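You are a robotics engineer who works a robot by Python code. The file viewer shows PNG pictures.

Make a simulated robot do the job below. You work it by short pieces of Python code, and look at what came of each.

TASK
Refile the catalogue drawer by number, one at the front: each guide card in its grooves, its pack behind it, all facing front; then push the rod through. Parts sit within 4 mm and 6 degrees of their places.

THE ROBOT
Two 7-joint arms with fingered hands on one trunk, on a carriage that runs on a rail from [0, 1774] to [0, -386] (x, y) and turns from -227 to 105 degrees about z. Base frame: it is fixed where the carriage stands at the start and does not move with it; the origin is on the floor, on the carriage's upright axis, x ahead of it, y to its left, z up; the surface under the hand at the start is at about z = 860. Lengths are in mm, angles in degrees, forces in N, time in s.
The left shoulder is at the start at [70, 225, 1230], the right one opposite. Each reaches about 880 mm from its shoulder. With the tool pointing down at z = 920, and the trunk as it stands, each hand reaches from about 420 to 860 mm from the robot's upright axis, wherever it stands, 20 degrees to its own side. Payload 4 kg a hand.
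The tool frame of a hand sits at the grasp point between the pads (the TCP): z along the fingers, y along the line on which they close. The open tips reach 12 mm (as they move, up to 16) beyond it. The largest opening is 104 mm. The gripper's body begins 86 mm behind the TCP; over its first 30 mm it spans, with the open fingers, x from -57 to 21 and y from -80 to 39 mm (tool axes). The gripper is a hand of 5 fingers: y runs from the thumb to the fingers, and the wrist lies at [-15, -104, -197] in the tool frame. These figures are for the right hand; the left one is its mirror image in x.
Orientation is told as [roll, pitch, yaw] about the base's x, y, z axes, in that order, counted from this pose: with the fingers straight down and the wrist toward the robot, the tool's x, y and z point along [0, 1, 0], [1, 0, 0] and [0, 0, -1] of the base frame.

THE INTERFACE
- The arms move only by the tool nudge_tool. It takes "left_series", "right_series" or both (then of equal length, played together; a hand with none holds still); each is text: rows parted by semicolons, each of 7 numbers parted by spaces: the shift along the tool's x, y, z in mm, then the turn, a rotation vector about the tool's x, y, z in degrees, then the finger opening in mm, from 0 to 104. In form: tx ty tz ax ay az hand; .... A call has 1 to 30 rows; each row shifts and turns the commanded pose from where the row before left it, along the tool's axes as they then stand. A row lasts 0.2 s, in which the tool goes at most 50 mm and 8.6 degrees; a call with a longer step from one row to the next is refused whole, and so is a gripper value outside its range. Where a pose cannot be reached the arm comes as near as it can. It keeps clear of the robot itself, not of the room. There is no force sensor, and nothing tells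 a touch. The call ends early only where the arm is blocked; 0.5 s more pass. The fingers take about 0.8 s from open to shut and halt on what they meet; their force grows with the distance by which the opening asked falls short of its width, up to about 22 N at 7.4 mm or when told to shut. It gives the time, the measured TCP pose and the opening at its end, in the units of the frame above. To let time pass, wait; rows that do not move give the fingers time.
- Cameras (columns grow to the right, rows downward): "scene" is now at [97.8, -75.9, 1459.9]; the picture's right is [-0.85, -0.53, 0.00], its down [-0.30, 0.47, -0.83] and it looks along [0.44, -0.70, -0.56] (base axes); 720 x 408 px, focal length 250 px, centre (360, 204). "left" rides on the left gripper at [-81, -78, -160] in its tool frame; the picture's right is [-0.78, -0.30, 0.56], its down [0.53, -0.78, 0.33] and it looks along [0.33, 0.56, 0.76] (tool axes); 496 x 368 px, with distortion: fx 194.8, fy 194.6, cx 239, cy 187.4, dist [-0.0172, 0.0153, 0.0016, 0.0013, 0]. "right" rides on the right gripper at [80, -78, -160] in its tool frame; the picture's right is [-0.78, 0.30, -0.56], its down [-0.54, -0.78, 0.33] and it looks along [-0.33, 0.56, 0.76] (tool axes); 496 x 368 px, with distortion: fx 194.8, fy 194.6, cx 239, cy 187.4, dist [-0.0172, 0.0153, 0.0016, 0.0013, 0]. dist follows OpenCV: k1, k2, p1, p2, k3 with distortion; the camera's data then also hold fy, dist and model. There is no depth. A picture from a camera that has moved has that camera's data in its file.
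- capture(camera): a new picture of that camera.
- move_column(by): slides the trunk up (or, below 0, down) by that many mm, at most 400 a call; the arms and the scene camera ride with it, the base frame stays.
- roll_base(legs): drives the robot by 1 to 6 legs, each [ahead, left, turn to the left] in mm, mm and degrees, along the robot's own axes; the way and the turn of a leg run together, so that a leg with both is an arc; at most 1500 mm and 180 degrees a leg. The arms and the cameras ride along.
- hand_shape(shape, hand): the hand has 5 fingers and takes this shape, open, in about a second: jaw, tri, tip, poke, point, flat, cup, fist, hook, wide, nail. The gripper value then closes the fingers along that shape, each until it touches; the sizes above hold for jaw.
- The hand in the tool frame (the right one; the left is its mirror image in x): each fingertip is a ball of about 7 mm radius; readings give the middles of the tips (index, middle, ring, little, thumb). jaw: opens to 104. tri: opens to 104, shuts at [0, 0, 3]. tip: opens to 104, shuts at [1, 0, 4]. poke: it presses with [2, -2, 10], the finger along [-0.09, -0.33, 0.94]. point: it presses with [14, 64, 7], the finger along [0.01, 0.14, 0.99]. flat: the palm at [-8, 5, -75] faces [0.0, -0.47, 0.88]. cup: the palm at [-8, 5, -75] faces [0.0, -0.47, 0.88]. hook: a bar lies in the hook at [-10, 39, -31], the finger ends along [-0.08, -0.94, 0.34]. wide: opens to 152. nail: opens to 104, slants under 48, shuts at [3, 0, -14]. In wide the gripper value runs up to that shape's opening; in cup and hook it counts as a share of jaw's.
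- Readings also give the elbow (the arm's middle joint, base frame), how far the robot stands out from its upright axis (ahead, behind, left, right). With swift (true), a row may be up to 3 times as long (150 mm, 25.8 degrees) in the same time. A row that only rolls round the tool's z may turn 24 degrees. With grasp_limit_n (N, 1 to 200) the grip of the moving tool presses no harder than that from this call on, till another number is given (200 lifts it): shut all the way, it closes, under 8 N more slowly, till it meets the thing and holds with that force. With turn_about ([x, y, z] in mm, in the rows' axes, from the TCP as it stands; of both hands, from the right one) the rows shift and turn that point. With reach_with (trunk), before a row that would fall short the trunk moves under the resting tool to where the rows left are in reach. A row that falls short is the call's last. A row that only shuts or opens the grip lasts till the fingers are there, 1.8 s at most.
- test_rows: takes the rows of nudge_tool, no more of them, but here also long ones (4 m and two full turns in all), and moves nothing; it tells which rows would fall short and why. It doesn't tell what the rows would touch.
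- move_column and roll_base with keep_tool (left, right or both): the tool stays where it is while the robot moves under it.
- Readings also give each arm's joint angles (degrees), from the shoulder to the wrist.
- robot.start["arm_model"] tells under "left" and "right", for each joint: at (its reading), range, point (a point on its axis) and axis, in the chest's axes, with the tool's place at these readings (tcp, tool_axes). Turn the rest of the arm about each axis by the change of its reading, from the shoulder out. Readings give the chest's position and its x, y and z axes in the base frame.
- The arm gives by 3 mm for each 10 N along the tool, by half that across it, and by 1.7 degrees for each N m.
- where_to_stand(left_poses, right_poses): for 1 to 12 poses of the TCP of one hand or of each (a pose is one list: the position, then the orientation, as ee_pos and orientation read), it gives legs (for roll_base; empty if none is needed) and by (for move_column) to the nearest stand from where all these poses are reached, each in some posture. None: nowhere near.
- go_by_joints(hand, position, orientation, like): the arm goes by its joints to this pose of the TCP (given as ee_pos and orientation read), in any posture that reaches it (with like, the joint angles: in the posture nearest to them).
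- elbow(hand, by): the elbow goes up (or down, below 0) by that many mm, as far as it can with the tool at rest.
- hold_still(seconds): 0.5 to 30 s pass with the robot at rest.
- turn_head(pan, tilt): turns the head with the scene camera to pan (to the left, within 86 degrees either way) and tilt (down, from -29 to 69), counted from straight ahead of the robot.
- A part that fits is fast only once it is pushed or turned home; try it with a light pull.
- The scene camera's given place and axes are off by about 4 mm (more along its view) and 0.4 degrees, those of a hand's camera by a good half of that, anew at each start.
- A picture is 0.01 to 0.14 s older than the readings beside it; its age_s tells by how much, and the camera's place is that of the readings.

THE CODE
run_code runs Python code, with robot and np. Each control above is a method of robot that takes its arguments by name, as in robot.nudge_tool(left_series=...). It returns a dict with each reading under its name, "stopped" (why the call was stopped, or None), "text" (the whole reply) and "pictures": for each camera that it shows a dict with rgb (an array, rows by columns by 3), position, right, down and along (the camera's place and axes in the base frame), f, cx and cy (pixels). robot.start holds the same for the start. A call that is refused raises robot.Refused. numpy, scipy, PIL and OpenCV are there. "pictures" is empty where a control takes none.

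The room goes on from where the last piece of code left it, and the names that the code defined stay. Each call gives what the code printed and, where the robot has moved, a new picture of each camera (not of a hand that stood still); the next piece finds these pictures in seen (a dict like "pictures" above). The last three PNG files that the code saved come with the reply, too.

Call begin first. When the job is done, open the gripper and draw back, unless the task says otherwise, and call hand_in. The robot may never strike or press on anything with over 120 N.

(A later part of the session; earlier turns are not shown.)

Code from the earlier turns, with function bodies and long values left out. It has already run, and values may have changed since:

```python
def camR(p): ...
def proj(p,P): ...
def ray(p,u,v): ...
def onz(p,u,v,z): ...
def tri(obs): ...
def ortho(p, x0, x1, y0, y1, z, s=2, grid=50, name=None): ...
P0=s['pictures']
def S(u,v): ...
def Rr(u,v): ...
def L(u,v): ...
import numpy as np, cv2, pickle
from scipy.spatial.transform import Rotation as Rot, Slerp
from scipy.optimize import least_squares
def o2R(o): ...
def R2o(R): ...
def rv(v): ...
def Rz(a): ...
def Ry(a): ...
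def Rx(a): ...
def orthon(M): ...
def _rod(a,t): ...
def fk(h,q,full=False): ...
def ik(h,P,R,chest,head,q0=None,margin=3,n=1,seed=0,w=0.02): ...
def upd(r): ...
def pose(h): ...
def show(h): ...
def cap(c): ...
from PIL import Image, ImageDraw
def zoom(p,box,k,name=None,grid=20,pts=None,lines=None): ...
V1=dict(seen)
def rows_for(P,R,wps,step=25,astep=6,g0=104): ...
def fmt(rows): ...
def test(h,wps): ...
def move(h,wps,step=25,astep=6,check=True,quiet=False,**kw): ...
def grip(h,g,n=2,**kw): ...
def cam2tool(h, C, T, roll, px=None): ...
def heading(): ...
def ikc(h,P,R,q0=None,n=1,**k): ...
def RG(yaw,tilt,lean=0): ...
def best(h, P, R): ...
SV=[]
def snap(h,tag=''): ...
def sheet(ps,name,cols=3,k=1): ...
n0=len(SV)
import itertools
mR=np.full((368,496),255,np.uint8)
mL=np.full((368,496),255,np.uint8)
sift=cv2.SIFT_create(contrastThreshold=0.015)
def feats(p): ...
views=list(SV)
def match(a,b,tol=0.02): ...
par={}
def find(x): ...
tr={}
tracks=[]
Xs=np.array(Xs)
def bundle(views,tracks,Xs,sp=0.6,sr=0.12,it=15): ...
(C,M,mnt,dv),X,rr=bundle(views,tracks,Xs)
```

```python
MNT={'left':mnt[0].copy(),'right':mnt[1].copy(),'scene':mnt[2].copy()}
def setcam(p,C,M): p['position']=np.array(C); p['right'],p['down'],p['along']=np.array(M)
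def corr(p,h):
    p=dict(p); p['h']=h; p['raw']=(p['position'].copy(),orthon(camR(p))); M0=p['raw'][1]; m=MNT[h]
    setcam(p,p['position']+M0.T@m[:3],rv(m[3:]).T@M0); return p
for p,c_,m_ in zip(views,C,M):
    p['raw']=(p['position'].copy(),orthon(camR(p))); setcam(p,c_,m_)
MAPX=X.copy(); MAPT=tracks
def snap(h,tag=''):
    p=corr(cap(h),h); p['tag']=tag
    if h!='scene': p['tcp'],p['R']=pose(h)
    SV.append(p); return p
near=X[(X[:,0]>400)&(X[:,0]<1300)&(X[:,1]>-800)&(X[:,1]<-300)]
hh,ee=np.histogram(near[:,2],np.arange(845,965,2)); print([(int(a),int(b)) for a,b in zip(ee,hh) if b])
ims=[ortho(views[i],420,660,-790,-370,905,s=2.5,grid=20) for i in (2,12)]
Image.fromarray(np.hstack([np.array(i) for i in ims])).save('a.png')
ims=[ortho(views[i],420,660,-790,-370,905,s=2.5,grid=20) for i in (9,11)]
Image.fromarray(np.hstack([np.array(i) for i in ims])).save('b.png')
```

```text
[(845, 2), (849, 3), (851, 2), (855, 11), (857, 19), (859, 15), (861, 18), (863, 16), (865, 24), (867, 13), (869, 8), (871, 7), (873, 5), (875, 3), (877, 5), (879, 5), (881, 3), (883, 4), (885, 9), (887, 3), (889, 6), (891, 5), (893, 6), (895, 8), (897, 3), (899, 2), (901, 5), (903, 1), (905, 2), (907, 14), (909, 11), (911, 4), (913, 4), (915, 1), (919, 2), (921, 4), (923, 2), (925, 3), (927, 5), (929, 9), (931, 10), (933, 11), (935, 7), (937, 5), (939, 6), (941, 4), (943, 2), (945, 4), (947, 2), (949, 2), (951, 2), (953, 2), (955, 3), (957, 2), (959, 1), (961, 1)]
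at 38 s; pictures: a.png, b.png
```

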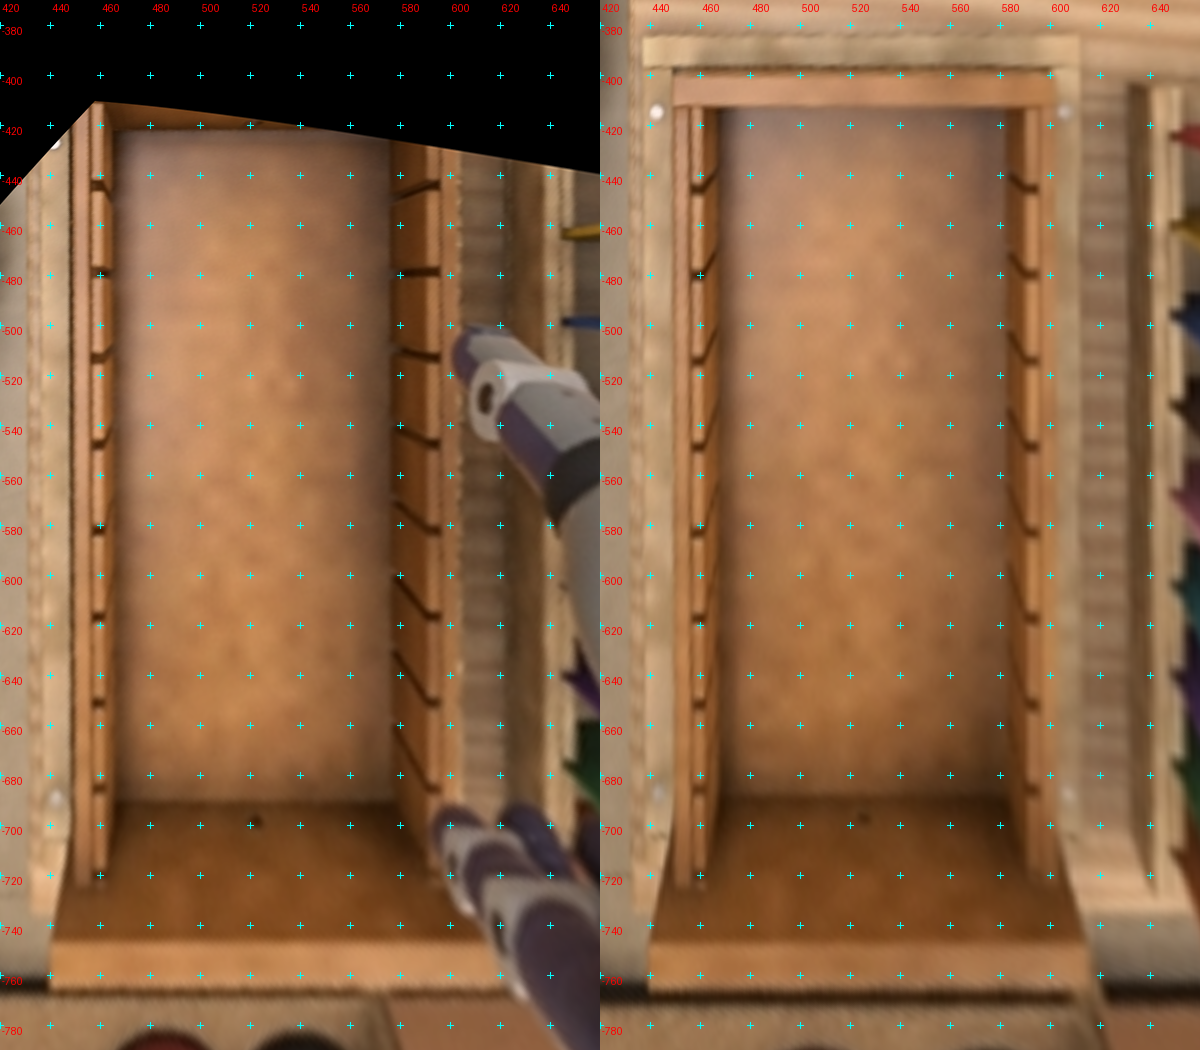

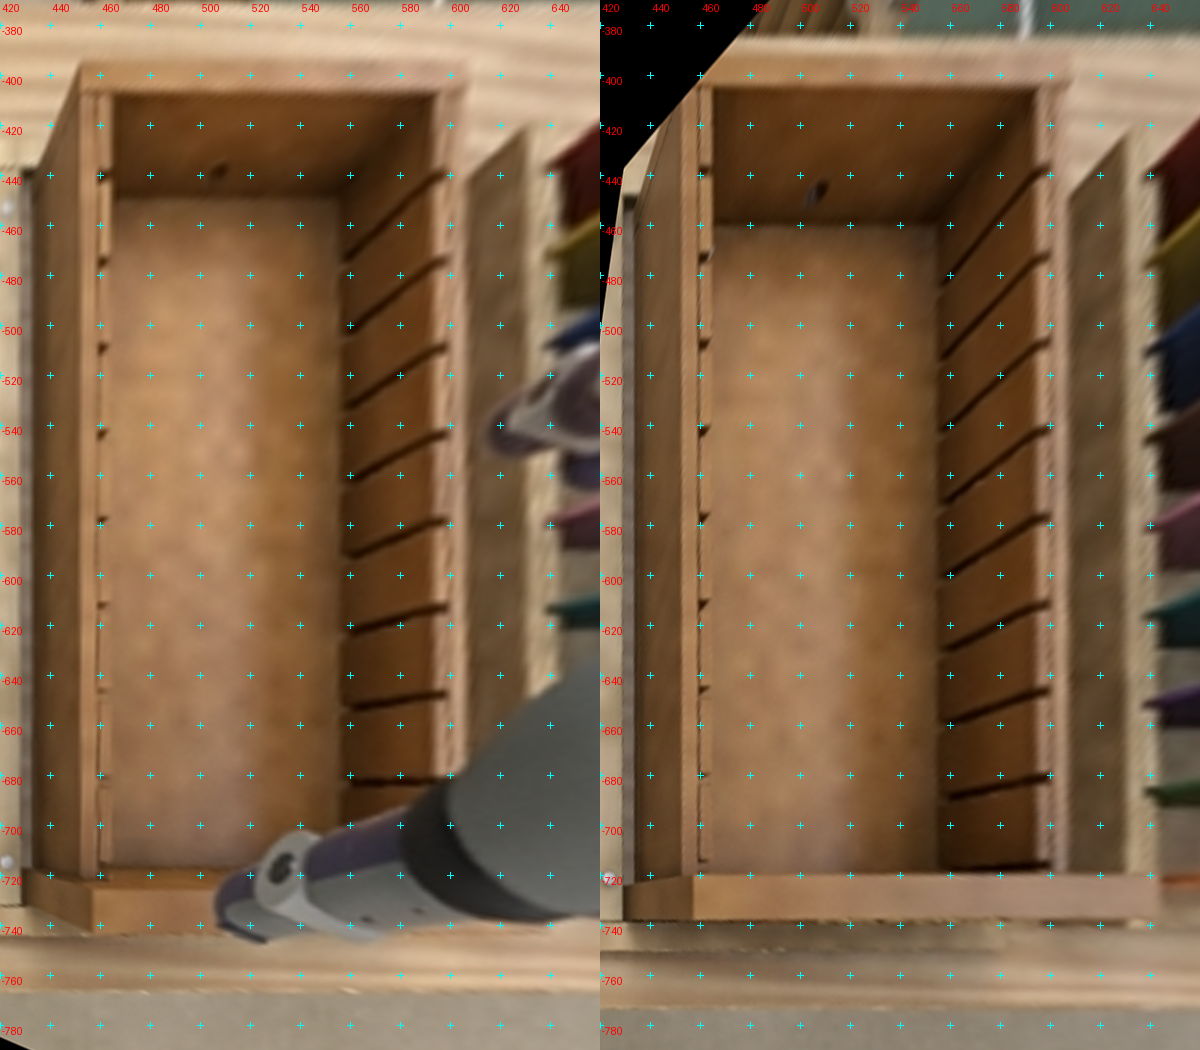

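```python
from scipy.ndimage import map_coordinates, gaussian_filter
def plane(p,O,U,V,ur,vr,s=4,grid=10,name=None,lab=None):
    O,U,V=[np.array(a,float) for a in(O,U,V)]
    us=np.arange(ur[0],ur[1],1/s); vs=np.arange(vr[1],vr[0],-1/s); A,B=np.meshgrid(us,vs)
    uv=proj(p,O+A.reshape(-1,1)*U+B.reshape(-1,1)*V).astype(np.float32)
    im=Image.fromarray(cv2.remap(p['rgb'],uv[:,0].reshape(A.shape),uv[:,1].reshape(A.shape),cv2.INTER_CUBIC)); d=ImageDraw.Draw(im)
    if grid:
        gu=np.arange(np.ceil(ur[0]/grid)*grid,ur[1],grid); gv=np.arange(np.ceil(vr[0]/grid)*grid,vr[1],grid)
        for u in gu:
            a=(u-ur[0])*s; d.text((a+1,1),str(int(u)),fill=(255,0,0))
            for v in gv: b=(vr[1]-v)*s; d.line([a-2,b,a+2,b],fill=(0,255,255)); d.line([a,b-2,a,b+2],fill=(0,255,255))
        for v in gv: d.text((1,(vr[1]-v)*s-5),str(int(v)),fill=(255,0,0))
    if lab: d.text((40,14),lab,fill=(255,255,0))
    if name: im.save(name)
    return im
def stack(ims,name,cols=1):
    w=max(i.width for i in ims); h=max(i.height for i in ims); n=-(-len(ims)//cols)
    o=Image.new('RGB',(w*cols,h*n))
    for k,i in enumerate(ims): o.paste(i,((k%cols)*w,(k//cols)*h))
    o.save(name)
def edges(p,A,B,rng=2.5,sp=3.0,mask=None,thr=6):
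    # measured edge points near the projected segment AB: returns t, uv, normal, strength
    if 'fl' not in p: p['fl']=gaussian_filter(p['rgb'].astype(np.float32),(0.5,0.5,0))
    A=np.array(A,float);B=np.array(B,float); e=proj(p,[A,B])
    if (e<-5e3).any(): return None
    n=int(np.clip(np.linalg.norm(e[1]-e[0])/sp,2,80)); t=(np.arange(n)+.5)/n
    Pp=A+t[:,None]*(B-A); uv=proj(p,Pp); tg=proj(p,Pp+(B-A)*1e-3)-uv; tg/=np.linalg.norm(tg,axis=1,keepdims=True); nr=np.c_[-tg[:,1],tg[:,0]]
    H,W=p['rgb'].shape[:2]; ok=(uv[:,0]>5)&(uv[:,0]<W-6)&(uv[:,1]>5)&(uv[:,1]<H-6)
    if mask is None: mask=p.get('mask',{'left':mL,'right':mR}.get(p['h']))
    if mask is not None: ok&=mask[np.clip(uv[:,1],0,H-1).astype(int),np.clip(uv[:,0],0,W-1).astype(int)]>0
    if not ok.any(): return None
    t,uv,nr,tg=t[ok],uv[ok],nr[ok],tg[ok]; o=np.arange(-rng-.5,rng+.51,.25); pr=0
    for k in(-1,0,1):
        q=uv[:,None,:]+o[None,:,None]*nr[:,None,:]+k*tg[:,None,:]
        pr=pr+np.stack([map_coordinates(p['fl'][...,c],[q[...,1],q[...,0]],order=1,mode='nearest') for c in range(3)],-1)/3
    g=np.linalg.norm(pr[:,4:]-pr[:,:-4],axis=-1); oo=o[2:-2]; j=g.argmax(1); i=np.arange(len(j)); gm=g[i,j]
    good=(j>0)&(j<len(oo)-1)&(gm>thr)
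    wt=np.clip(g-0.7*gm[:,None],0,None)*(np.abs(np.arange(len(oo))[None]-j[:,None])<=4); off=(wt*oo).sum(1)/(wt.sum(1)+1e-9)
    return t[good],(uv+off[:,None]*nr)[good],nr[good],gm[good]
def fit(model,x0,ps,sig=None,rngs=(4,2.5,1.5,1.5),verbose=True,thr=6):
    # model(x,p)-> list of segments (A,B) (None where not seen)
    x0=np.array(x0,float); x=x0.copy(); sig=np.full(len(x),10.) if sig is None else np.array(sig,float)
    for rng in rngs:
        ob=[]
        for ip,p in enumerate(ps):
            o=[]
            for k,sg in enumerate(model(x,p)):
                if sg is None: continue
                e=edges(p,*sg,rng=rng,thr=thr)
                if e is not None and len(e[0]): o.append((np.full(len(e[0]),k),)+e)
            ob.append([np.concatenate(a) for a in zip(*o)] if o else None)
        def f(y):
            r=[]
            for p,o in zip(ps,ob):
                if o is None: continue
                sg=model(y,p); Z=np.zeros((2,3)); S=np.array([Z if a is None else a for a in sg],float)[o[0]]
                r.append(((proj(p,S[:,0]+o[1][:,None]*(S[:,1]-S[:,0]))-o[2])*o[3]).sum(1)/0.4)
            return np.concatenate(r+[(y-x0)/sig])
        rs=least_squares(f,x,loss='cauchy',x_scale=np.minimum(sig,1)); x=rs.x
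    r=rs.fun[:-len(x)]*.4; sd=np.sqrt(np.diag(np.linalg.pinv(rs.jac.T@rs.jac)))
    if verbose: print('n',len(r),'inl %.2f'%np.mean(np.abs(r)<.6),'x',x,'sd',sd)
    return x
X_,Y_,Z_=np.eye(3)
stack([plane(views[i],[591,0,0],Y_,Z_,(-745,-390),(850,935),lab=str(i)) for i in (2,9,10,11)],'a.png')
stack([plane(views[i],[0,-410,0],X_,Z_,(435,615),(850,935),lab=str(i)) for i in (9,10,11,8)]+[plane(views[i],[0,-720,0],X_,Z_,(435,615),(850,935),lab=str(i)) for i in (1,2,3,12)],'b.png',2)
```

```text
at 38 s; pictures: a.png, b.png
```

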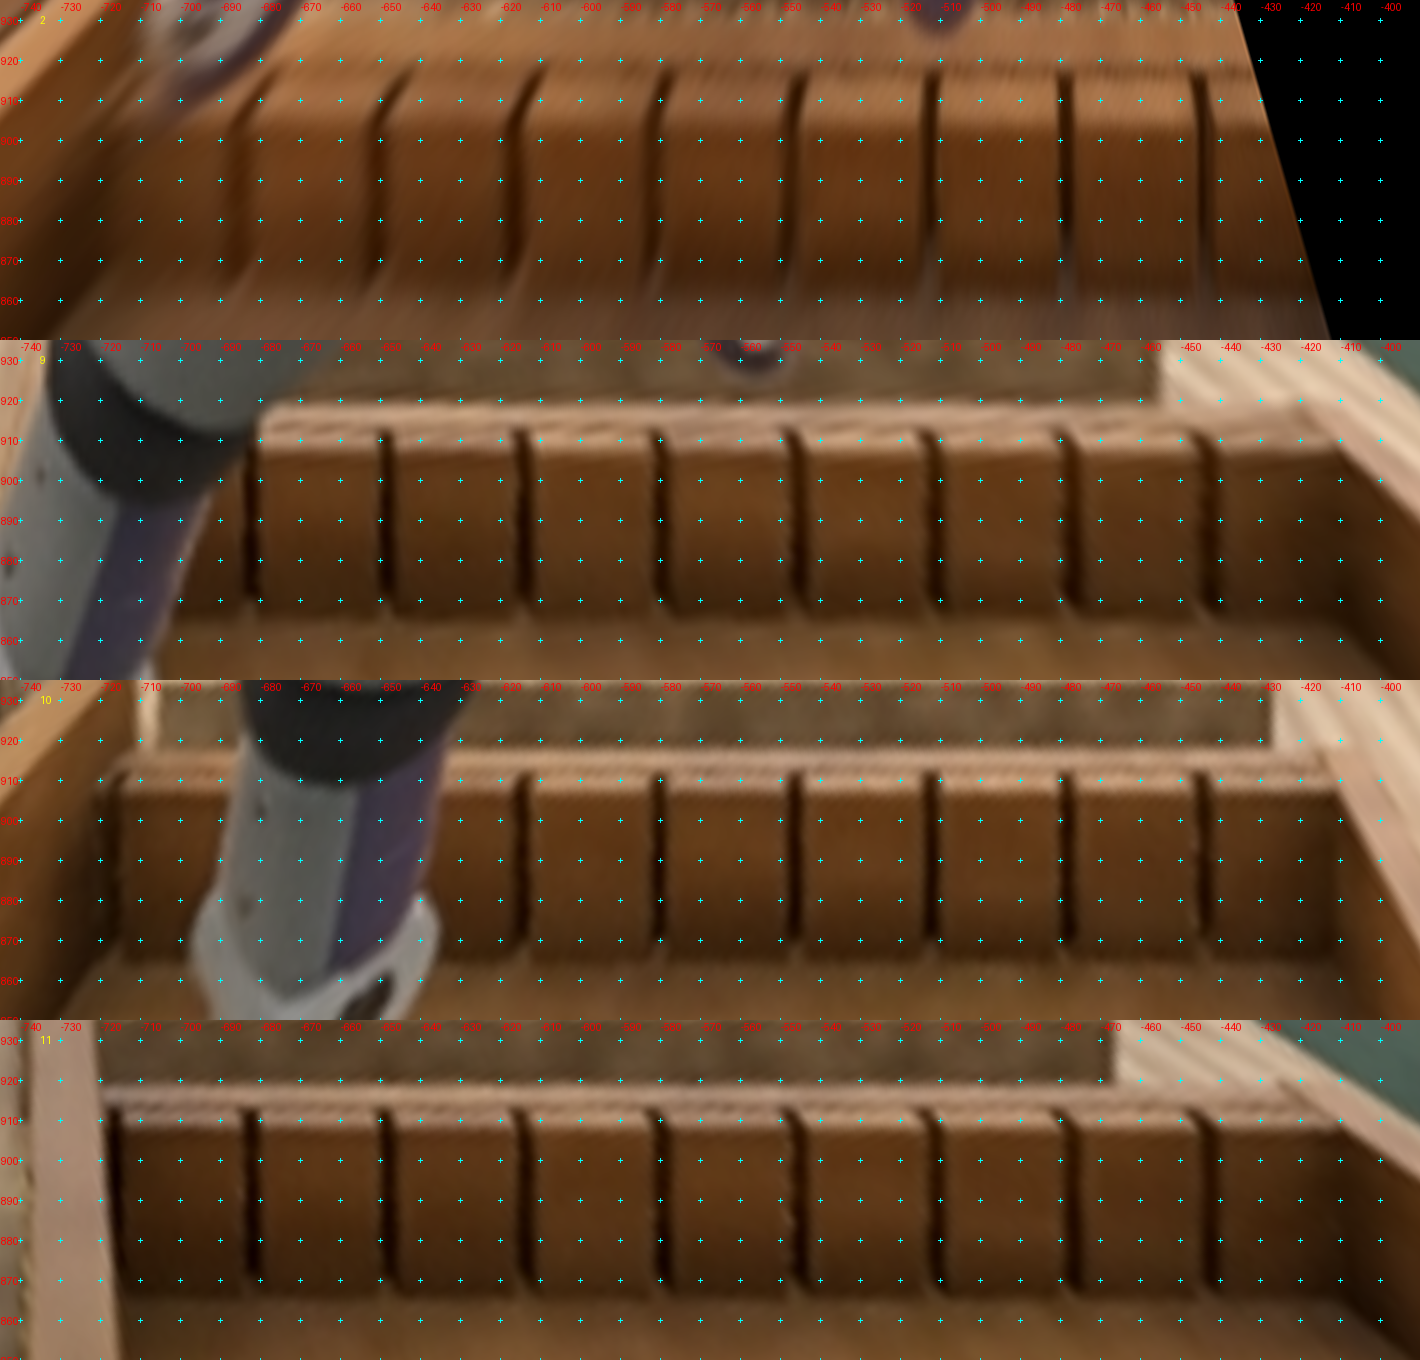

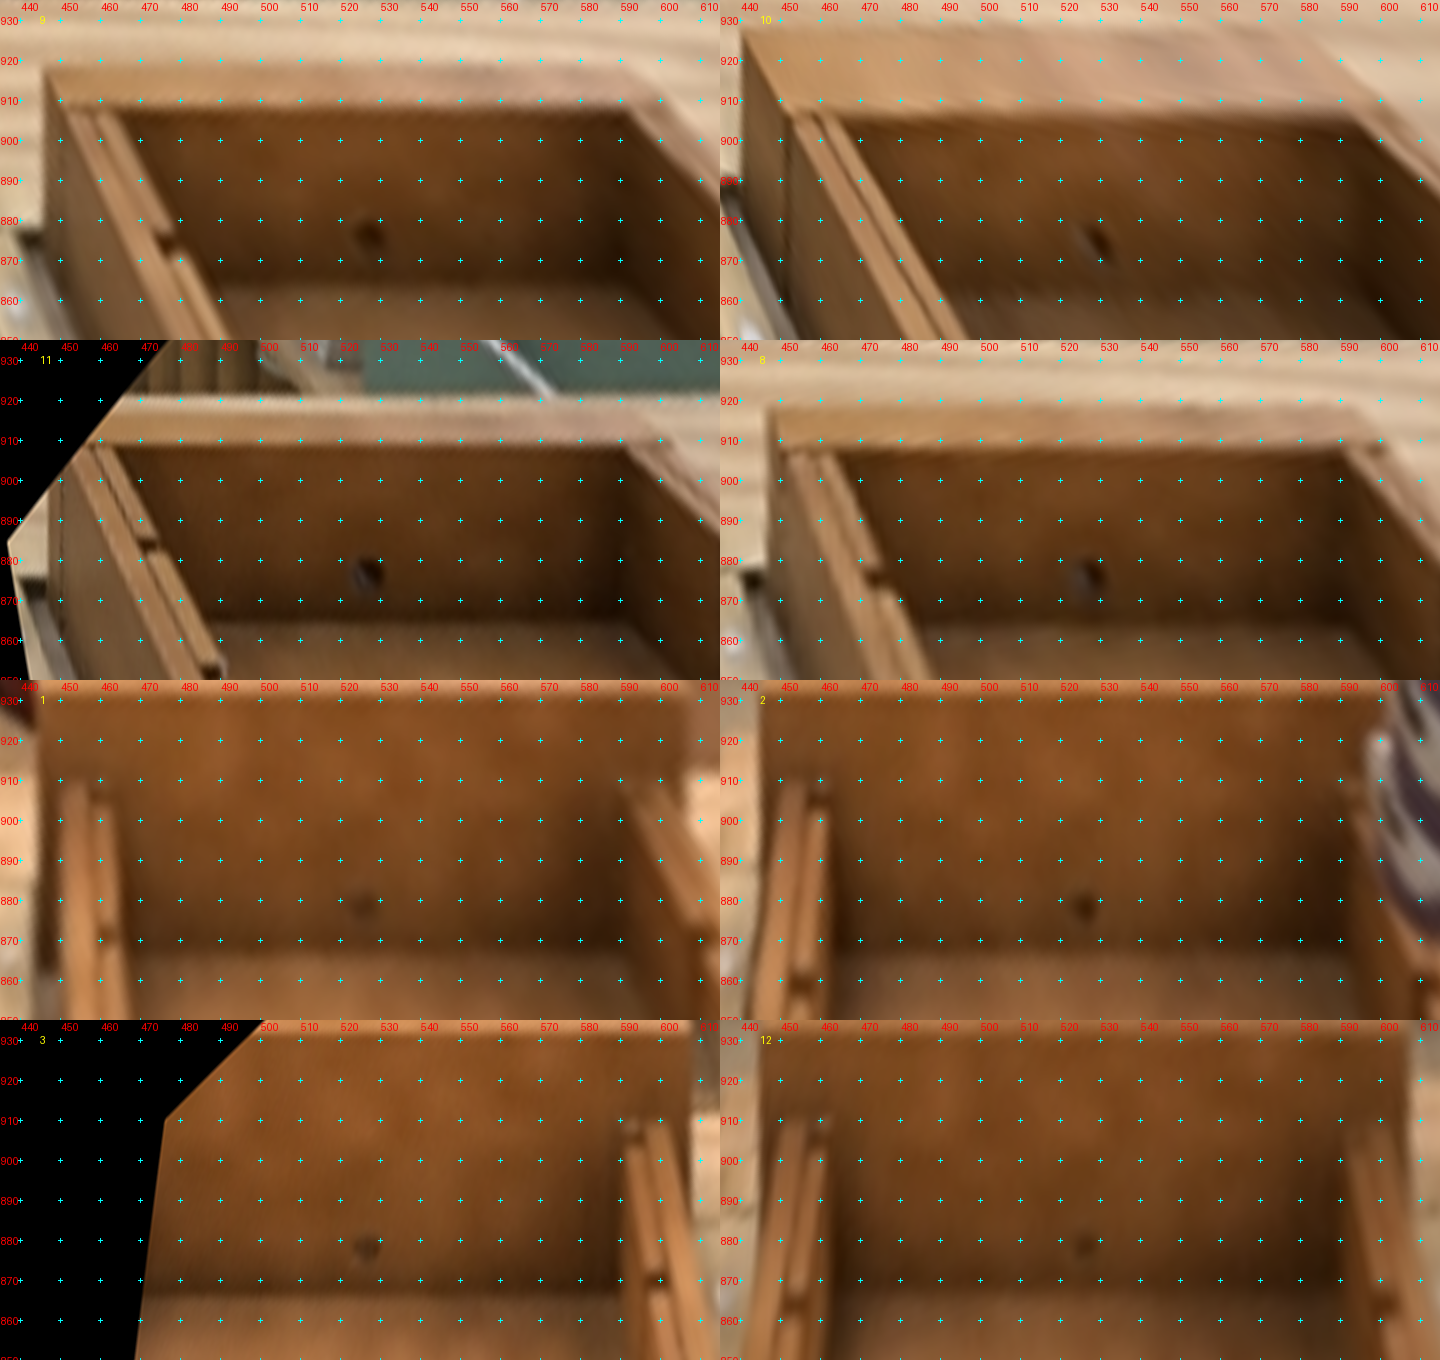

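```python
def drawer_model(x,p):
    cx,y1,yaw,hw,ho,zt,zf,pitch,gw,yf,yb,zp,hp,tp=x
    R=Rz(yaw); O=np.array([cx,y1,0]); c=R.T@(p['position']-O)
    T=lambda a,b,z:O+R@[a,b,z]
    S=[]
    for sg in(-1,1):
        vis=(c[0]*sg<hw-25)
        for k in range(1,9):
            for e in(-1,1): S.append((T(sg*hw,k*pitch+e*gw/2,zf+12),T(sg*hw,k*pitch+e*gw/2,zt-4)) if vis else None)
        S.append((T(sg*hw,6,zt),T(sg*hw,yb-3,zt)) if vis else None)
        S.append((T(sg*hw,20,zf),T(sg*hw,yb-30,zf)) if vis else None)
        S.append((T(sg*ho,6,zt),T(sg*ho,yb+8,zt)) if (c[0]*sg>ho+20 or sg>0) else None)
    S.append((T(-hw,yb,zt),T(hw,yb,zt))); S.append((T(-hw+25,yb,zf),T(hw-5,yb,zf)) if c[1]<yb-60 else None)
    S.append((T(-hw,yf,zp),T(hw,yf,zp))); S.append((T(-hw,yf-tp,zp),T(hw,yf-tp,zp))); S.append((T(-hw+5,yf,zf),T(hw-5,yf,zf)) if c[1]>60 else None)
    for sg in(-1,1): S.append((T(sg*hp,yf,zp),T(sg*hp,yf-tp,zp)))
    return S
DV=[views[i] for i in (0,1,2,3,6,7,8,9,10,11,12)]
xd=fit(drawer_model,[526.5,-716.2,0,64.5,77,909,866,34,3.8,-3,305,931,82,14],DV,rngs=(2,1.5,1.2),thr=4)
def over(p,model,x,box=None,k=4,name=None):
    L=[a for a in model(x,p) if a is not None]
    if box is None:
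        uv=proj(p,np.array(L).reshape(-1,3)); H,W=p['rgb'].shape[:2]
        box=(int(max(0,uv[:,0].min()-12)),int(max(0,uv[:,1].min()-12)),int(min(W,uv[:,0].max()+12)),int(min(H,uv[:,1].max()+12)))
    return zoom(p,box,k,name,lines=L)
stack([over(views[i],drawer_model,xd,k=3) for i in (2,11)],'a.png',2)
stack([plane(views[i],[0,y,0],X_,Z_,(635,805),(850,975),lab=str(i)) for i,y in ((14,-421),(16,-421),(5,-421),(4,-716),(5,-716),(19,-716))],'b.png',2)
```

```text
n 3397 inl 0.95 x [ 526.06 -716.17    0.12   63.91   75.8   909.49  865.23   33.95    4.61   -4.55  304.41  931.67   81.97   16.64] sd [0.05 0.14 0.01 0.03 0.03 0.06 0.09 0.03 0.11 0.16 0.15 0.08 0.13 0.09]
at 38 s; pictures: a.png, b.png
```

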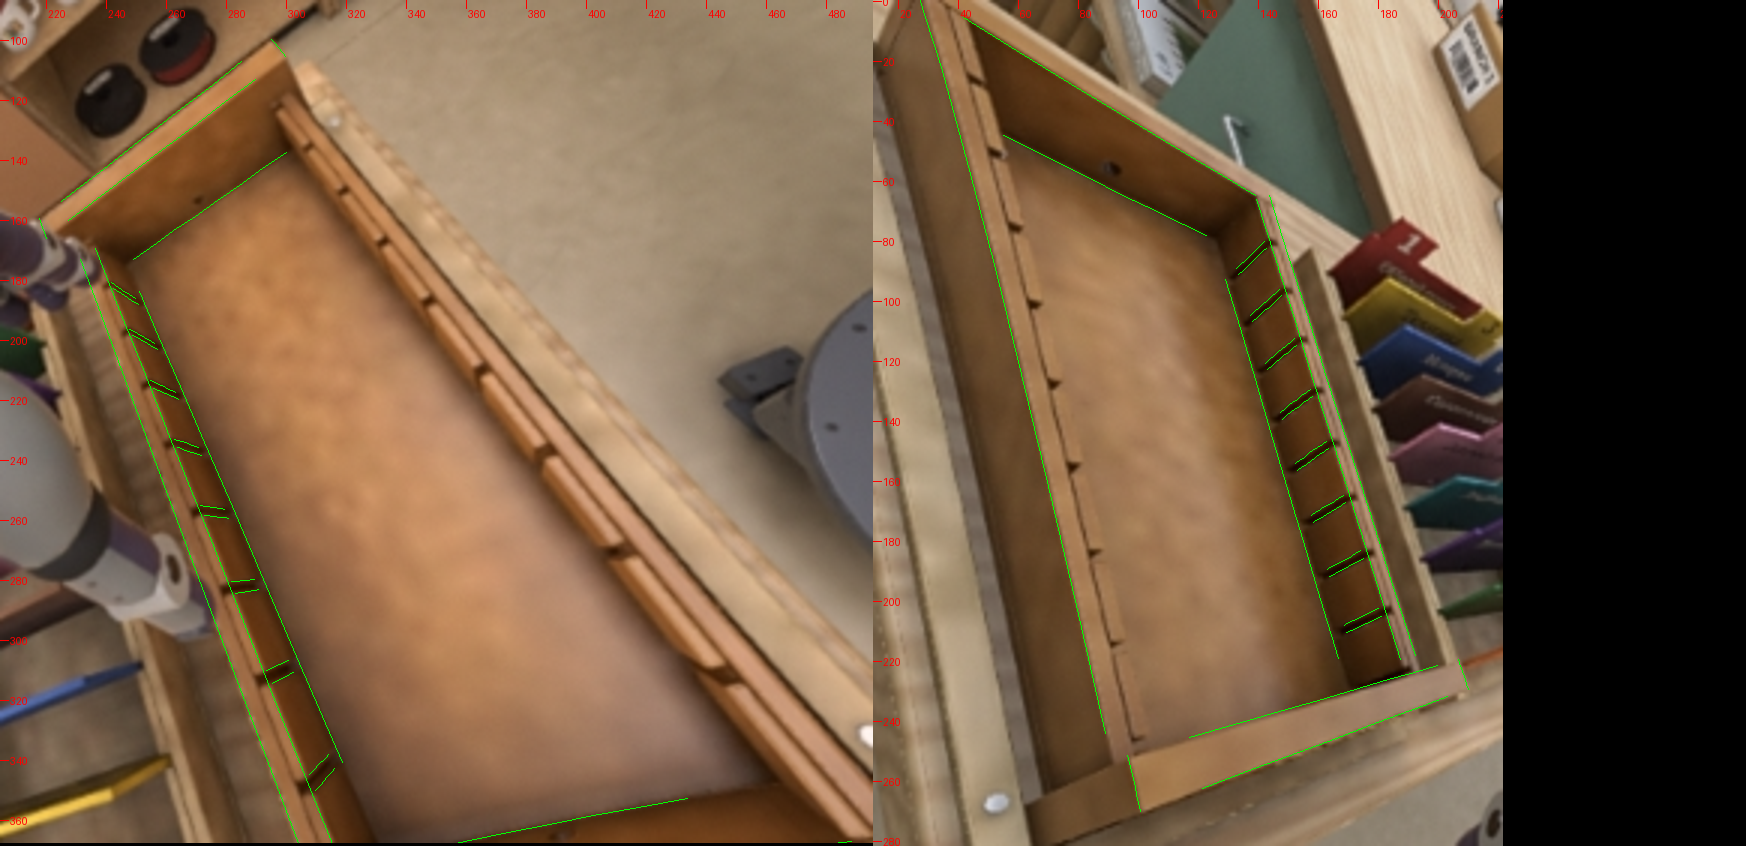

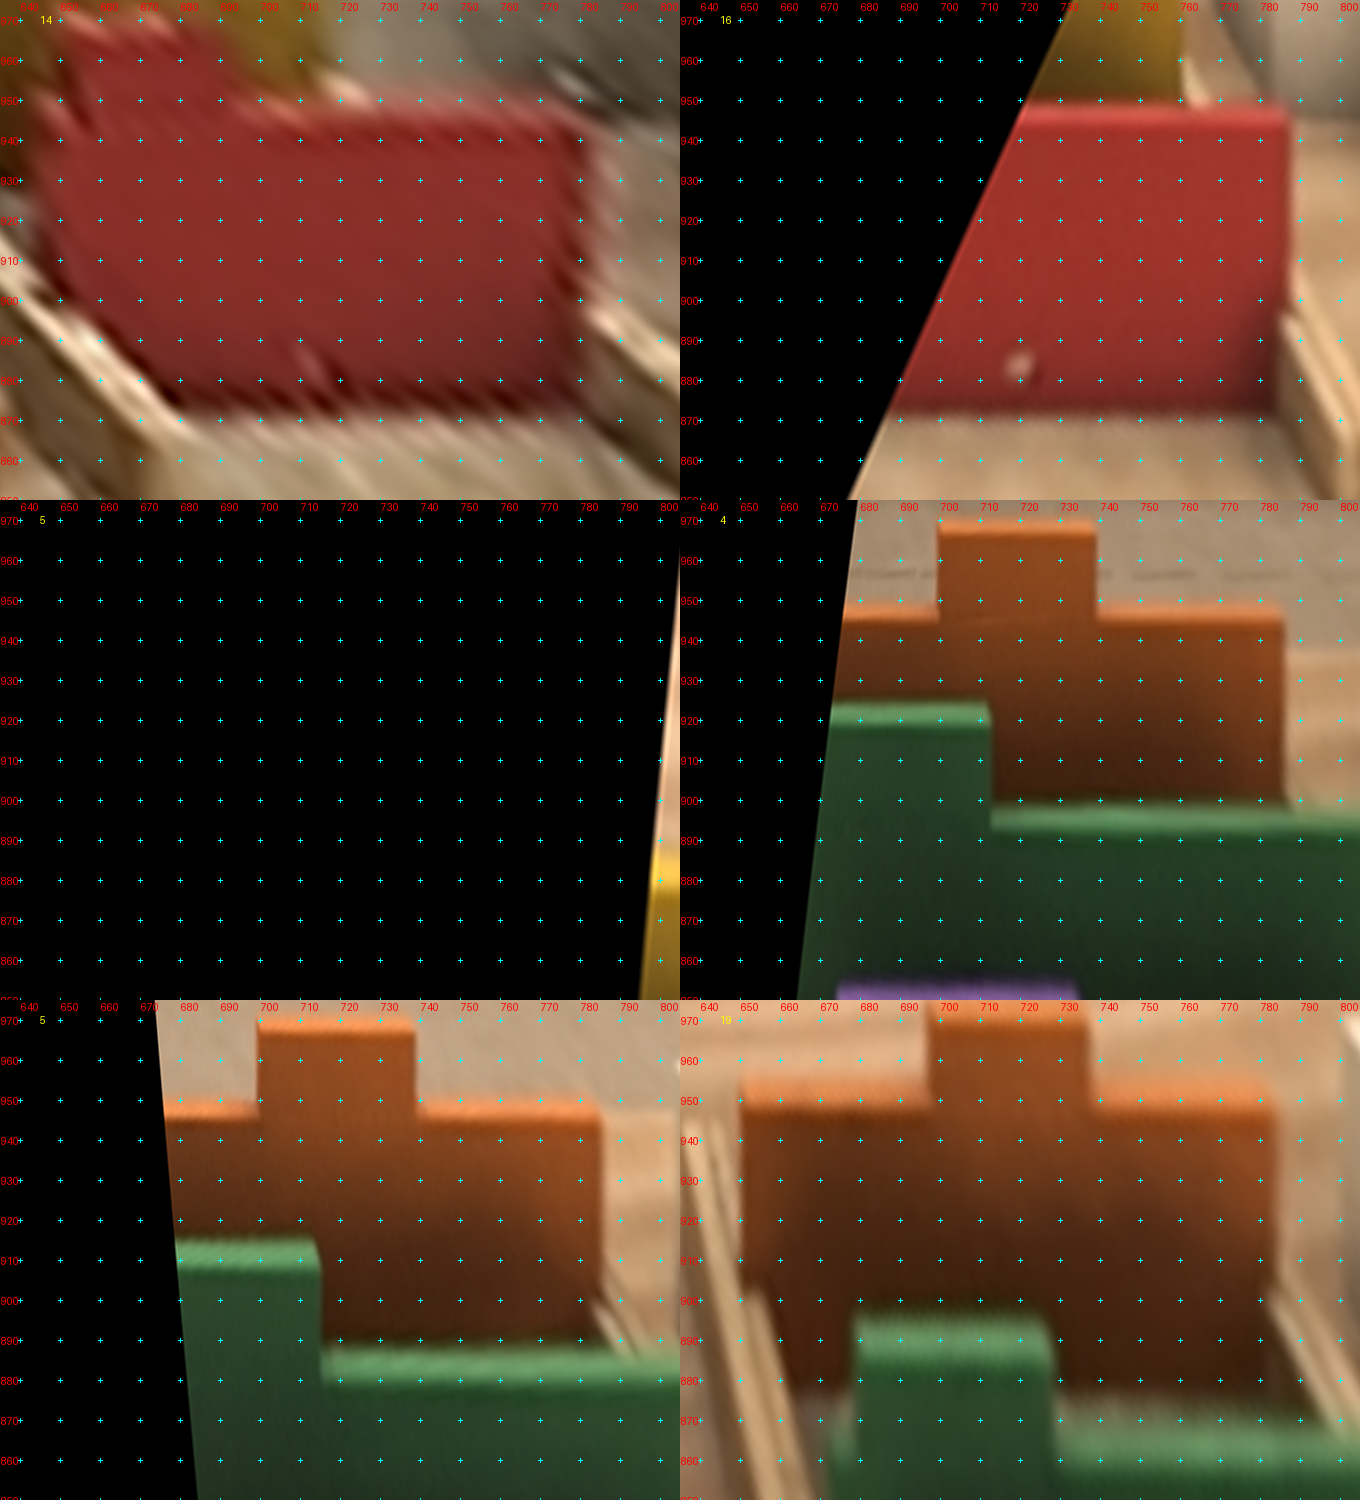

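```python
OCC={}
def boxes_hit(c,Pts,skip=()):
    hid=np.zeros(len(Pts),bool)
    for n,bs in OCC.items():
        if n in skip: continue
        for O,R,h in bs:
            o=R.T@(c-O); d=(Pts-c)@R; d=np.where(np.abs(d)<1e-9,1e-9,d)
            t1=(-h-o)/d; t2=(h-o)/d; tn=np.minimum(t1,t2).max(1); tf=np.maximum(t1,t2).min(1)
            hid|=(tn<tf)&(tn<1)&(tf>0)
    return hid
_edges0=edges; SKIP=set()
def edges(p,A,B,**k):
    e=_edges0(p,A,B,**k)
    if e is None or not len(e[0]): return None
    A=np.array(A,float);B=np.array(B,float)
    ok=~boxes_hit(p['position'],A+e[0][:,None]*(B-A),SKIP)
    return tuple(a[ok] for a in e)
def box_edges(O,R,h,c,drop=None,minang=0.0):
    # visible edges of a box (12 entries, None when hidden)
    cl=R.T@(c-O); S=[]
    for a in range(3):
        b,d=(a+1)%3,(a+2)%3
        for sb in(-1,1):
            for sd in(-1,1):
                vis=(cl[b]*sb>h[b]) or (cl[d]*sd>h[d])
                v=np.zeros(3); v[b]=sb*h[b]; v[d]=sd*h[d]; e=np.zeros(3); e[a]=h[a]*0.92
                if drop and drop(a,v): vis=False
                S.append((O+R@(v-e),O+R@(v+e)) if vis else None)
    return S
PK=dict(L=125.,T=28.,H=75.)
def x2pose(x): return np.array(x[:3]),rv([0,0,x[5]])@rv([0,x[4],0])@rv([x[3],0,0])
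def pack_model(x,p):   # origin: centre of the top face
    O,R=x2pose(x); L,T,H=(x[6:9] if len(x)>6 else (PK['L'],PK['T'],PK['H']))
    return box_edges(O-R@[0,0,H/2],R,np.array([L/2,T/2,H/2]),p['position'])
def pack_boxes(x,g=1.0):
    O,R=x2pose(x); return [(O-R@[0,0,PK['H']/2],R,np.array([PK['L'],PK['T'],PK['H']])/2+g)]
CD=dict(W=134.,T=3.,H=75.,tw=40.,th=22.,tx=42.)
def tabx(n): return ((n-1)%3-1)*CD['tx']
def card_model_n(n):
    def m(x,p):   # origin: middle of the shoulder line
        O,R=x2pose(x); W,T,H,tw,th,tx=(x[6:12] if len(x)>6 else [CD[k] for k in('W','T','H','tw','th','tx')]); tx=tx*((n-1)%3-1)
        c=R.T@(p['position']-O); s=1 if c[1]>0 else -1
        pts=[(-W/2,-H),(-W/2,0),(tx-tw/2,0),(tx-tw/2,th),(tx+tw/2,th),(tx+tw/2,0),(W/2,0),(W/2,-H)]; S=[]
        for i in range(8):
            a=np.array(pts[i]);b=np.array(pts[(i+1)%8]); d=b-a; l=np.linalg.norm(d); nrm=np.array([-d[1],d[0]])/l
            if l<8: S.append(None); continue
            a,b=a+d/l*2.5,b-d/l*2.5
            side=-s if (np.array([c[0],c[2]])-a)@nrm>0 else s      # silhouette edge only
            S.append((O+R@[a[0],side*T/2,a[1]],O+R@[b[0],side*T/2,b[1]]))
        return S
    return m
def card_boxes(n,x,g=1.0):
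    O,R=x2pose(x); return [(O-R@[0,0,CD['H']/2],R,np.array([CD['W'],CD['T'],CD['H']])/2+g),(O+R@[tabx(n),0,CD['th']/2],R,np.array([CD['tw'],CD['T'],CD['th']])/2+g)]
def aabb(x0,x1,y0,y1,z0,z1): return (np.array([x0+x1,y0+y1,z0+z1])/2,np.eye(3),np.array([x1-x0,y1-y0,z1-z0])/2)
OCC['drawer']=[aabb(450,462,-721,-400,860,909.5),aabb(590,602,-721,-400,860,909.5),aabb(444,608,-737,-721,860,931.5),aabb(450,602,-412,-399,860,909.5)]
OCC['rack']=[aabb(643,656,-738,-402,860,895),aabb(781,794,-738,-402,860,895)]
stack([ortho(views[i],800,1160,-790,-380,935,s=2,grid=20) for i in (4,19)],'a.png',2)
stack([ortho(views[i],630,800,-760,-390,945,s=2.5,grid=20) for i in (3,4,5,19)],'b.png',4)
```

```text
at 38 s; pictures: a.png, b.png
```

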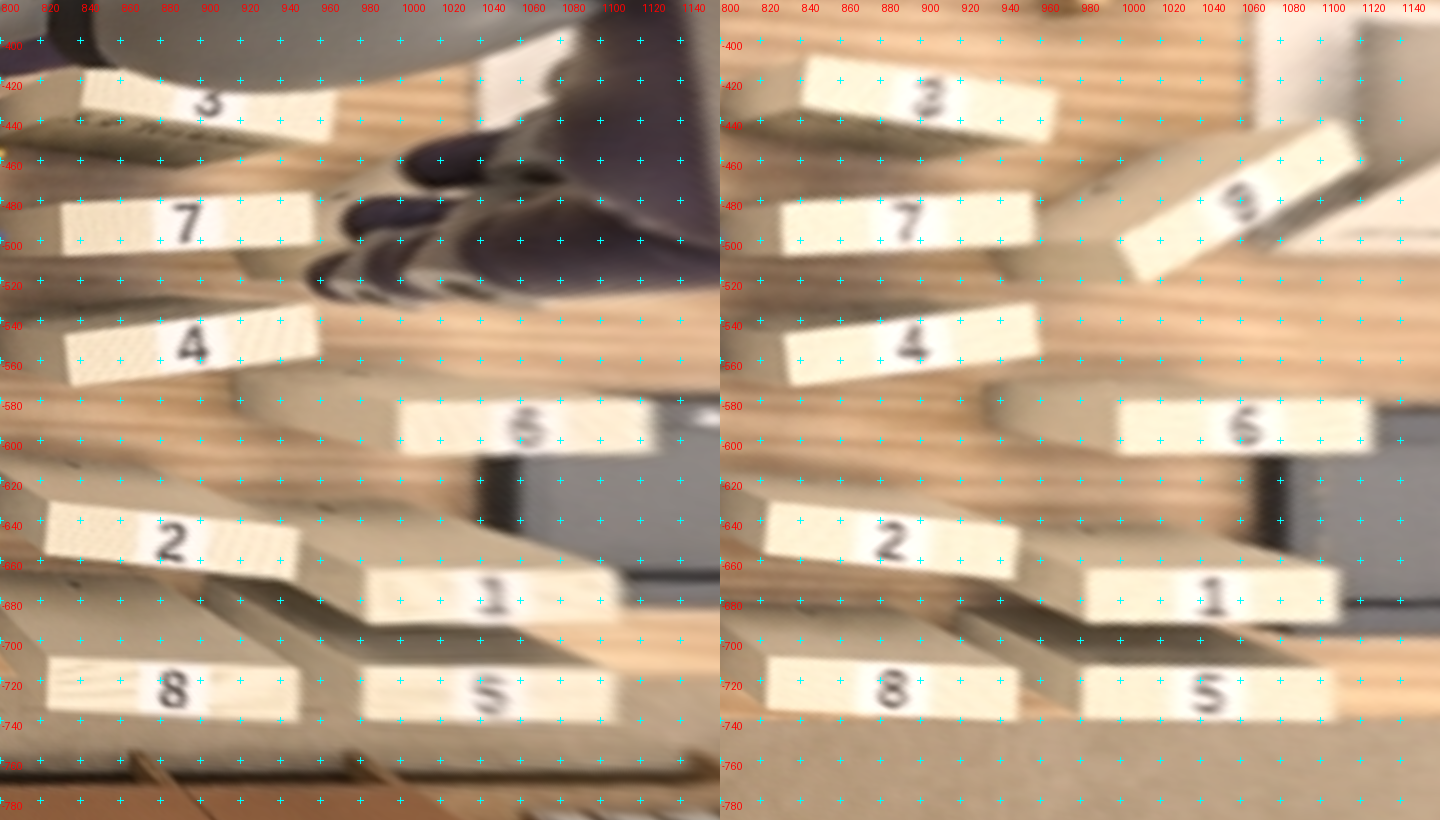

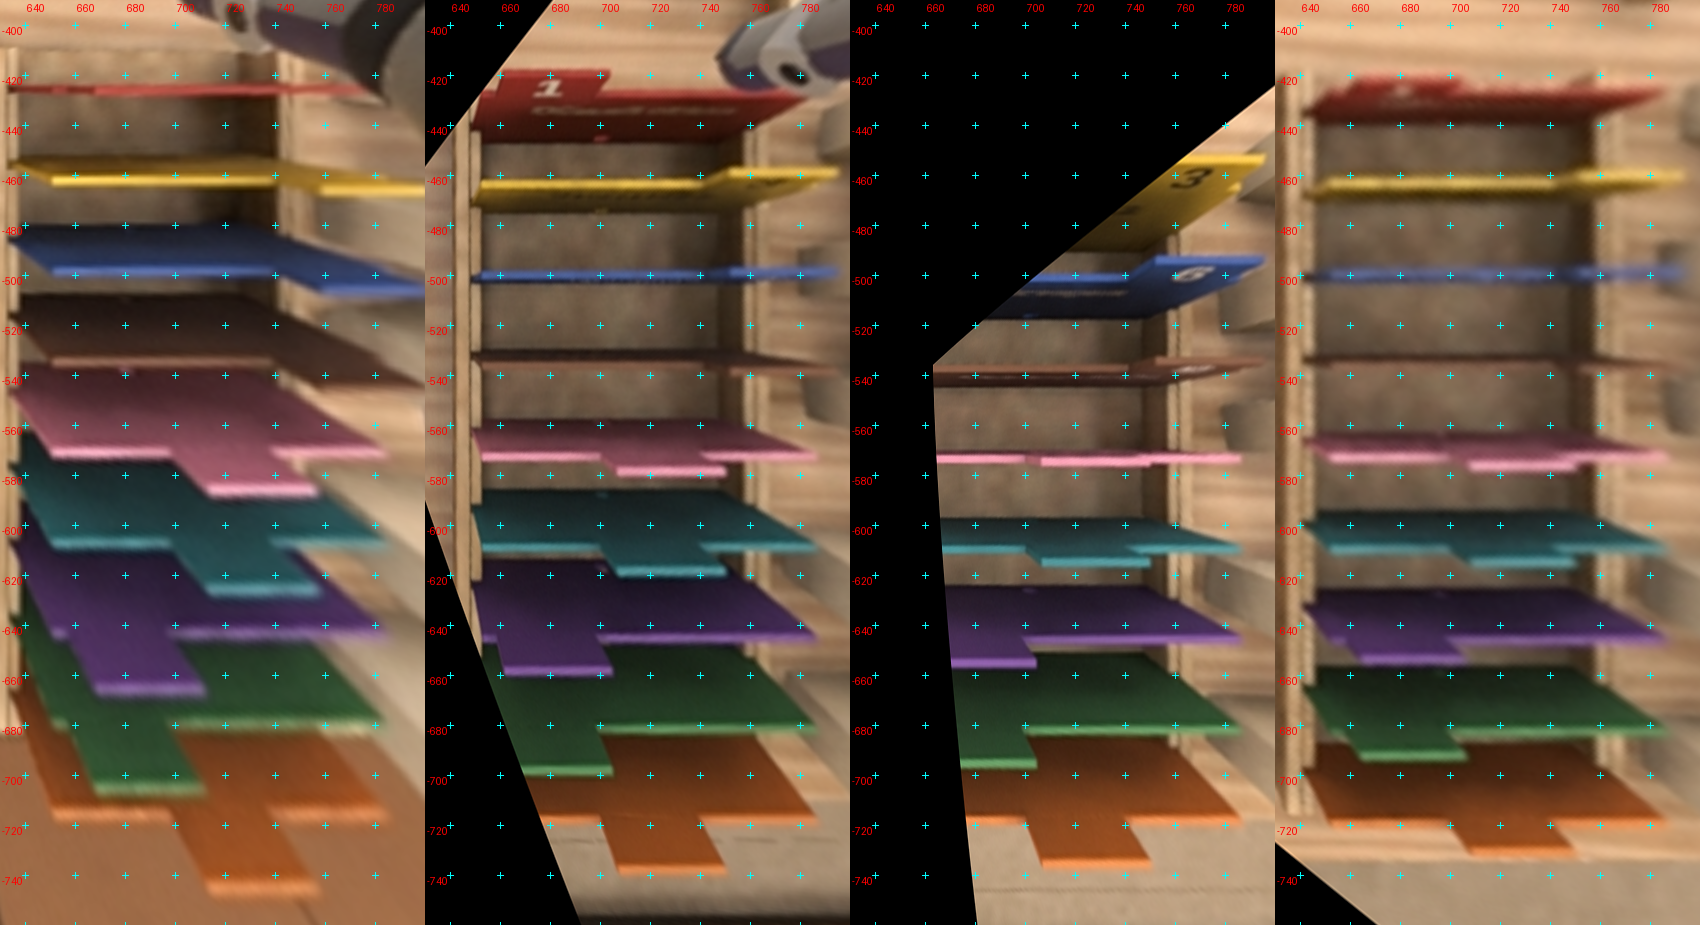

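```python
PK['T']=26.
packs={3:[904,-430,935,0,0,-8],7:[894,-492,935,0,0,3],4:[896,-553,935,0,0,7],2:[886,-650,935,0,0,-6],8:[887,-724,935,0,0,-3],9:[1060,-480,935,0,0,30],6:[1062,-593,935,0,0,0],1:[1046,-678,935,0,0,0],5:[1045,-727,935,0,0,0]}
order=[1,3,6,9,8,5,7,4,2]
cards={n:[718.3,-426.5-36.4*i,945.5,0,0,0] for i,n in enumerate(order)}
for n in packs: OCC['p%d'%n]=pack_boxes(packs[n])
for n in cards: OCC['c%d'%n]=card_boxes(n,cards[n])
PV=[views[i] for i in (1,3,4,5,6,7,8,11,12,16,18,19)]
for n in packs:
    SKIP={'p%d'%n}; print(n,end=' ')
    x=fit(pack_model,list(packs[n])+[125,26,75],PV,sig=[5,5,5,.01,.01,5,3,3,3],rngs=(2,1.5,1.2)); packs[n]=x[:6]
for n in cards:
    SKIP={'c%d'%n}; print(n,end=' ')
    x=fit(card_model_n(n),list(cards[n])+[134,3,75,40,22,42],PV,sig=[3,3,3,1,.05,1,3,1,2,2,2,3],rngs=(2,1.5,1.2)); cards[n]=x[:6]
SKIP=set()
```

```text
3 n 296 inl 0.93 x [ 905.27 -428.71  934.26    0.     -0.     -8.41  125.86   27.18   75.66] sd [0.27 0.09 0.12 0.01 0.01 0.1  0.51 0.16 0.42]
7 n 329 inl 0.95 x [ 895.19 -491.42  934.14    0.     -0.      2.73  126.38   26.83   75.74] sd [0.27 0.08 0.13 0.01 0.01 0.1  0.53 0.14 0.45]
4 n 286 inl 0.92 x [ 896.43 -552.41  934.26    0.     -0.      6.91  125.85   26.61   75.47] sd [0.31 0.08 0.23 0.01 0.01 0.1  0.48 0.15 0.55]
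2 n 328 inl 0.98 x [ 886.12 -650.71  934.3    -0.      0.     -6.16  126.34   26.55   74.32] sd [0.34 0.13 0.26 0.01 0.01 0.11 0.5  0.15 0.8 ]
8 n 420 inl 0.96 x [ 886.01 -724.36  934.86    0.     -0.     -2.73  125.34   26.54   75.17] sd [0.27 0.14 0.21 0.01 0.01 0.1  0.42 0.15 0.39]
9 n 173 inl 0.94 x [1061.54 -480.58  933.85   -0.     -0.     28.71  125.63   27.06   75.87] sd [0.42 0.21 0.31 0.01 0.01 0.24 0.68 0.34 0.6 ]
6 n 203 inl 0.91 x [1063.24 -593.76  934.21   -0.     -0.      0.32  126.35   26.92   76.23] sd [0.7  0.14 0.36 0.01 0.01 0.16 1.07 0.25 0.45]
1 n 183 inl 0.95 x [1045.74 -677.98  934.77    0.     -0.      0.16  126.14   26.74   76.79] sd [0.6  0.17 0.34 0.01 0.01 0.17 0.87 0.25 0.77]
5 n 233 inl 0.96 x [1043.69 -726.66  935.02    0.     -0.     -0.83  125.97   27.02   75.5 ] sd [0.6  0.24 0.33 0.01 0.01 0.17 0.77 0.25 0.8 ]
1 n 307 inl 0.98 x [ 720.43 -425.89  940.24    0.35    0.01    0.1   135.      3.     74.64   39.28   23.1    42.21] sd [0.43 0.07 0.22 0.07 0.05 0.08 0.91 0.17 0.42 0.63 0.42 0.53]
3 n 359 inl 0.96 x [ 720.06 -462.79  941.67    0.27   -0.01    0.06  135.52    3.36   75.5    40.9    21.44   41.28] sd [0.23 0.06 0.32 0.08 0.05 0.07 0.52 0.16 0.7  0.86 0.4  0.47]
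6 n 394 inl 0.90 x [ 720.19 -499.75  940.8     0.23    0.01    0.02  133.82    3.74   72.39   38.1    23.08   41.86] sd [0.26 0.07 0.31 0.09 0.05 0.07 0.59 0.18 0.62 0.65 0.81 0.38]
9 n 399 inl 0.95 x [ 720.57 -536.72  942.06    0.12    0.      0.15  135.37    2.63   76.24   40.21   20.53   42.03] sd [0.31 0.05 0.28 0.06 0.05 0.05 0.65 0.12 0.59 0.98 0.71 0.61]
8 n 381 inl 0.98 x [ 719.85 -573.46  941.94   -0.02   -0.      0.    136.2     3.21   75.13   39.14   21.88   42.  ] sd [0.26 0.07 0.25 0.12 0.05 0.06 0.61 0.19 0.54 0.81 0.34 3.  ]
5 n 380 inl 0.98 x [ 720.69 -610.23  942.16   -0.14   -0.02    0.05  135.1     3.     75.3    39.79   22.07   42.  ] sd [0.2  0.08 0.28 0.12 0.06 0.06 0.48 0.23 0.63 0.54 0.29 3.  ]
7 n 365 inl 0.98 x [ 720.86 -647.3   941.94   -0.02   -0.01    0.13  135.3     2.81   75.46   40.21   21.63   41.87] sd [0.19 0.12 0.31 0.13 0.05 0.08 0.42 0.29 0.71 0.3  0.24 0.2 ]
4 n 307 inl 0.97 x [ 720.88 -684.28  941.87   -0.11   -0.      0.17  136.17    2.52   76.21   40.45   21.54   41.75] sd [0.21 0.15 0.34 0.16 0.05 0.12 0.56 0.37 0.93 0.36 0.21 0.26]
2 n 263 inl 0.94 x [ 719.99 -719.15  941.53    0.52   -0.01    0.31  136.07   -0.11   72.73   41.64   21.53   42.  ] sd [0.15 0.16 0.38 0.27 0.05 0.1  0.43 0.35 1.17 0.38 0.2  3.  ]
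at 38 s; pictures: none, as the robot has not moved
```

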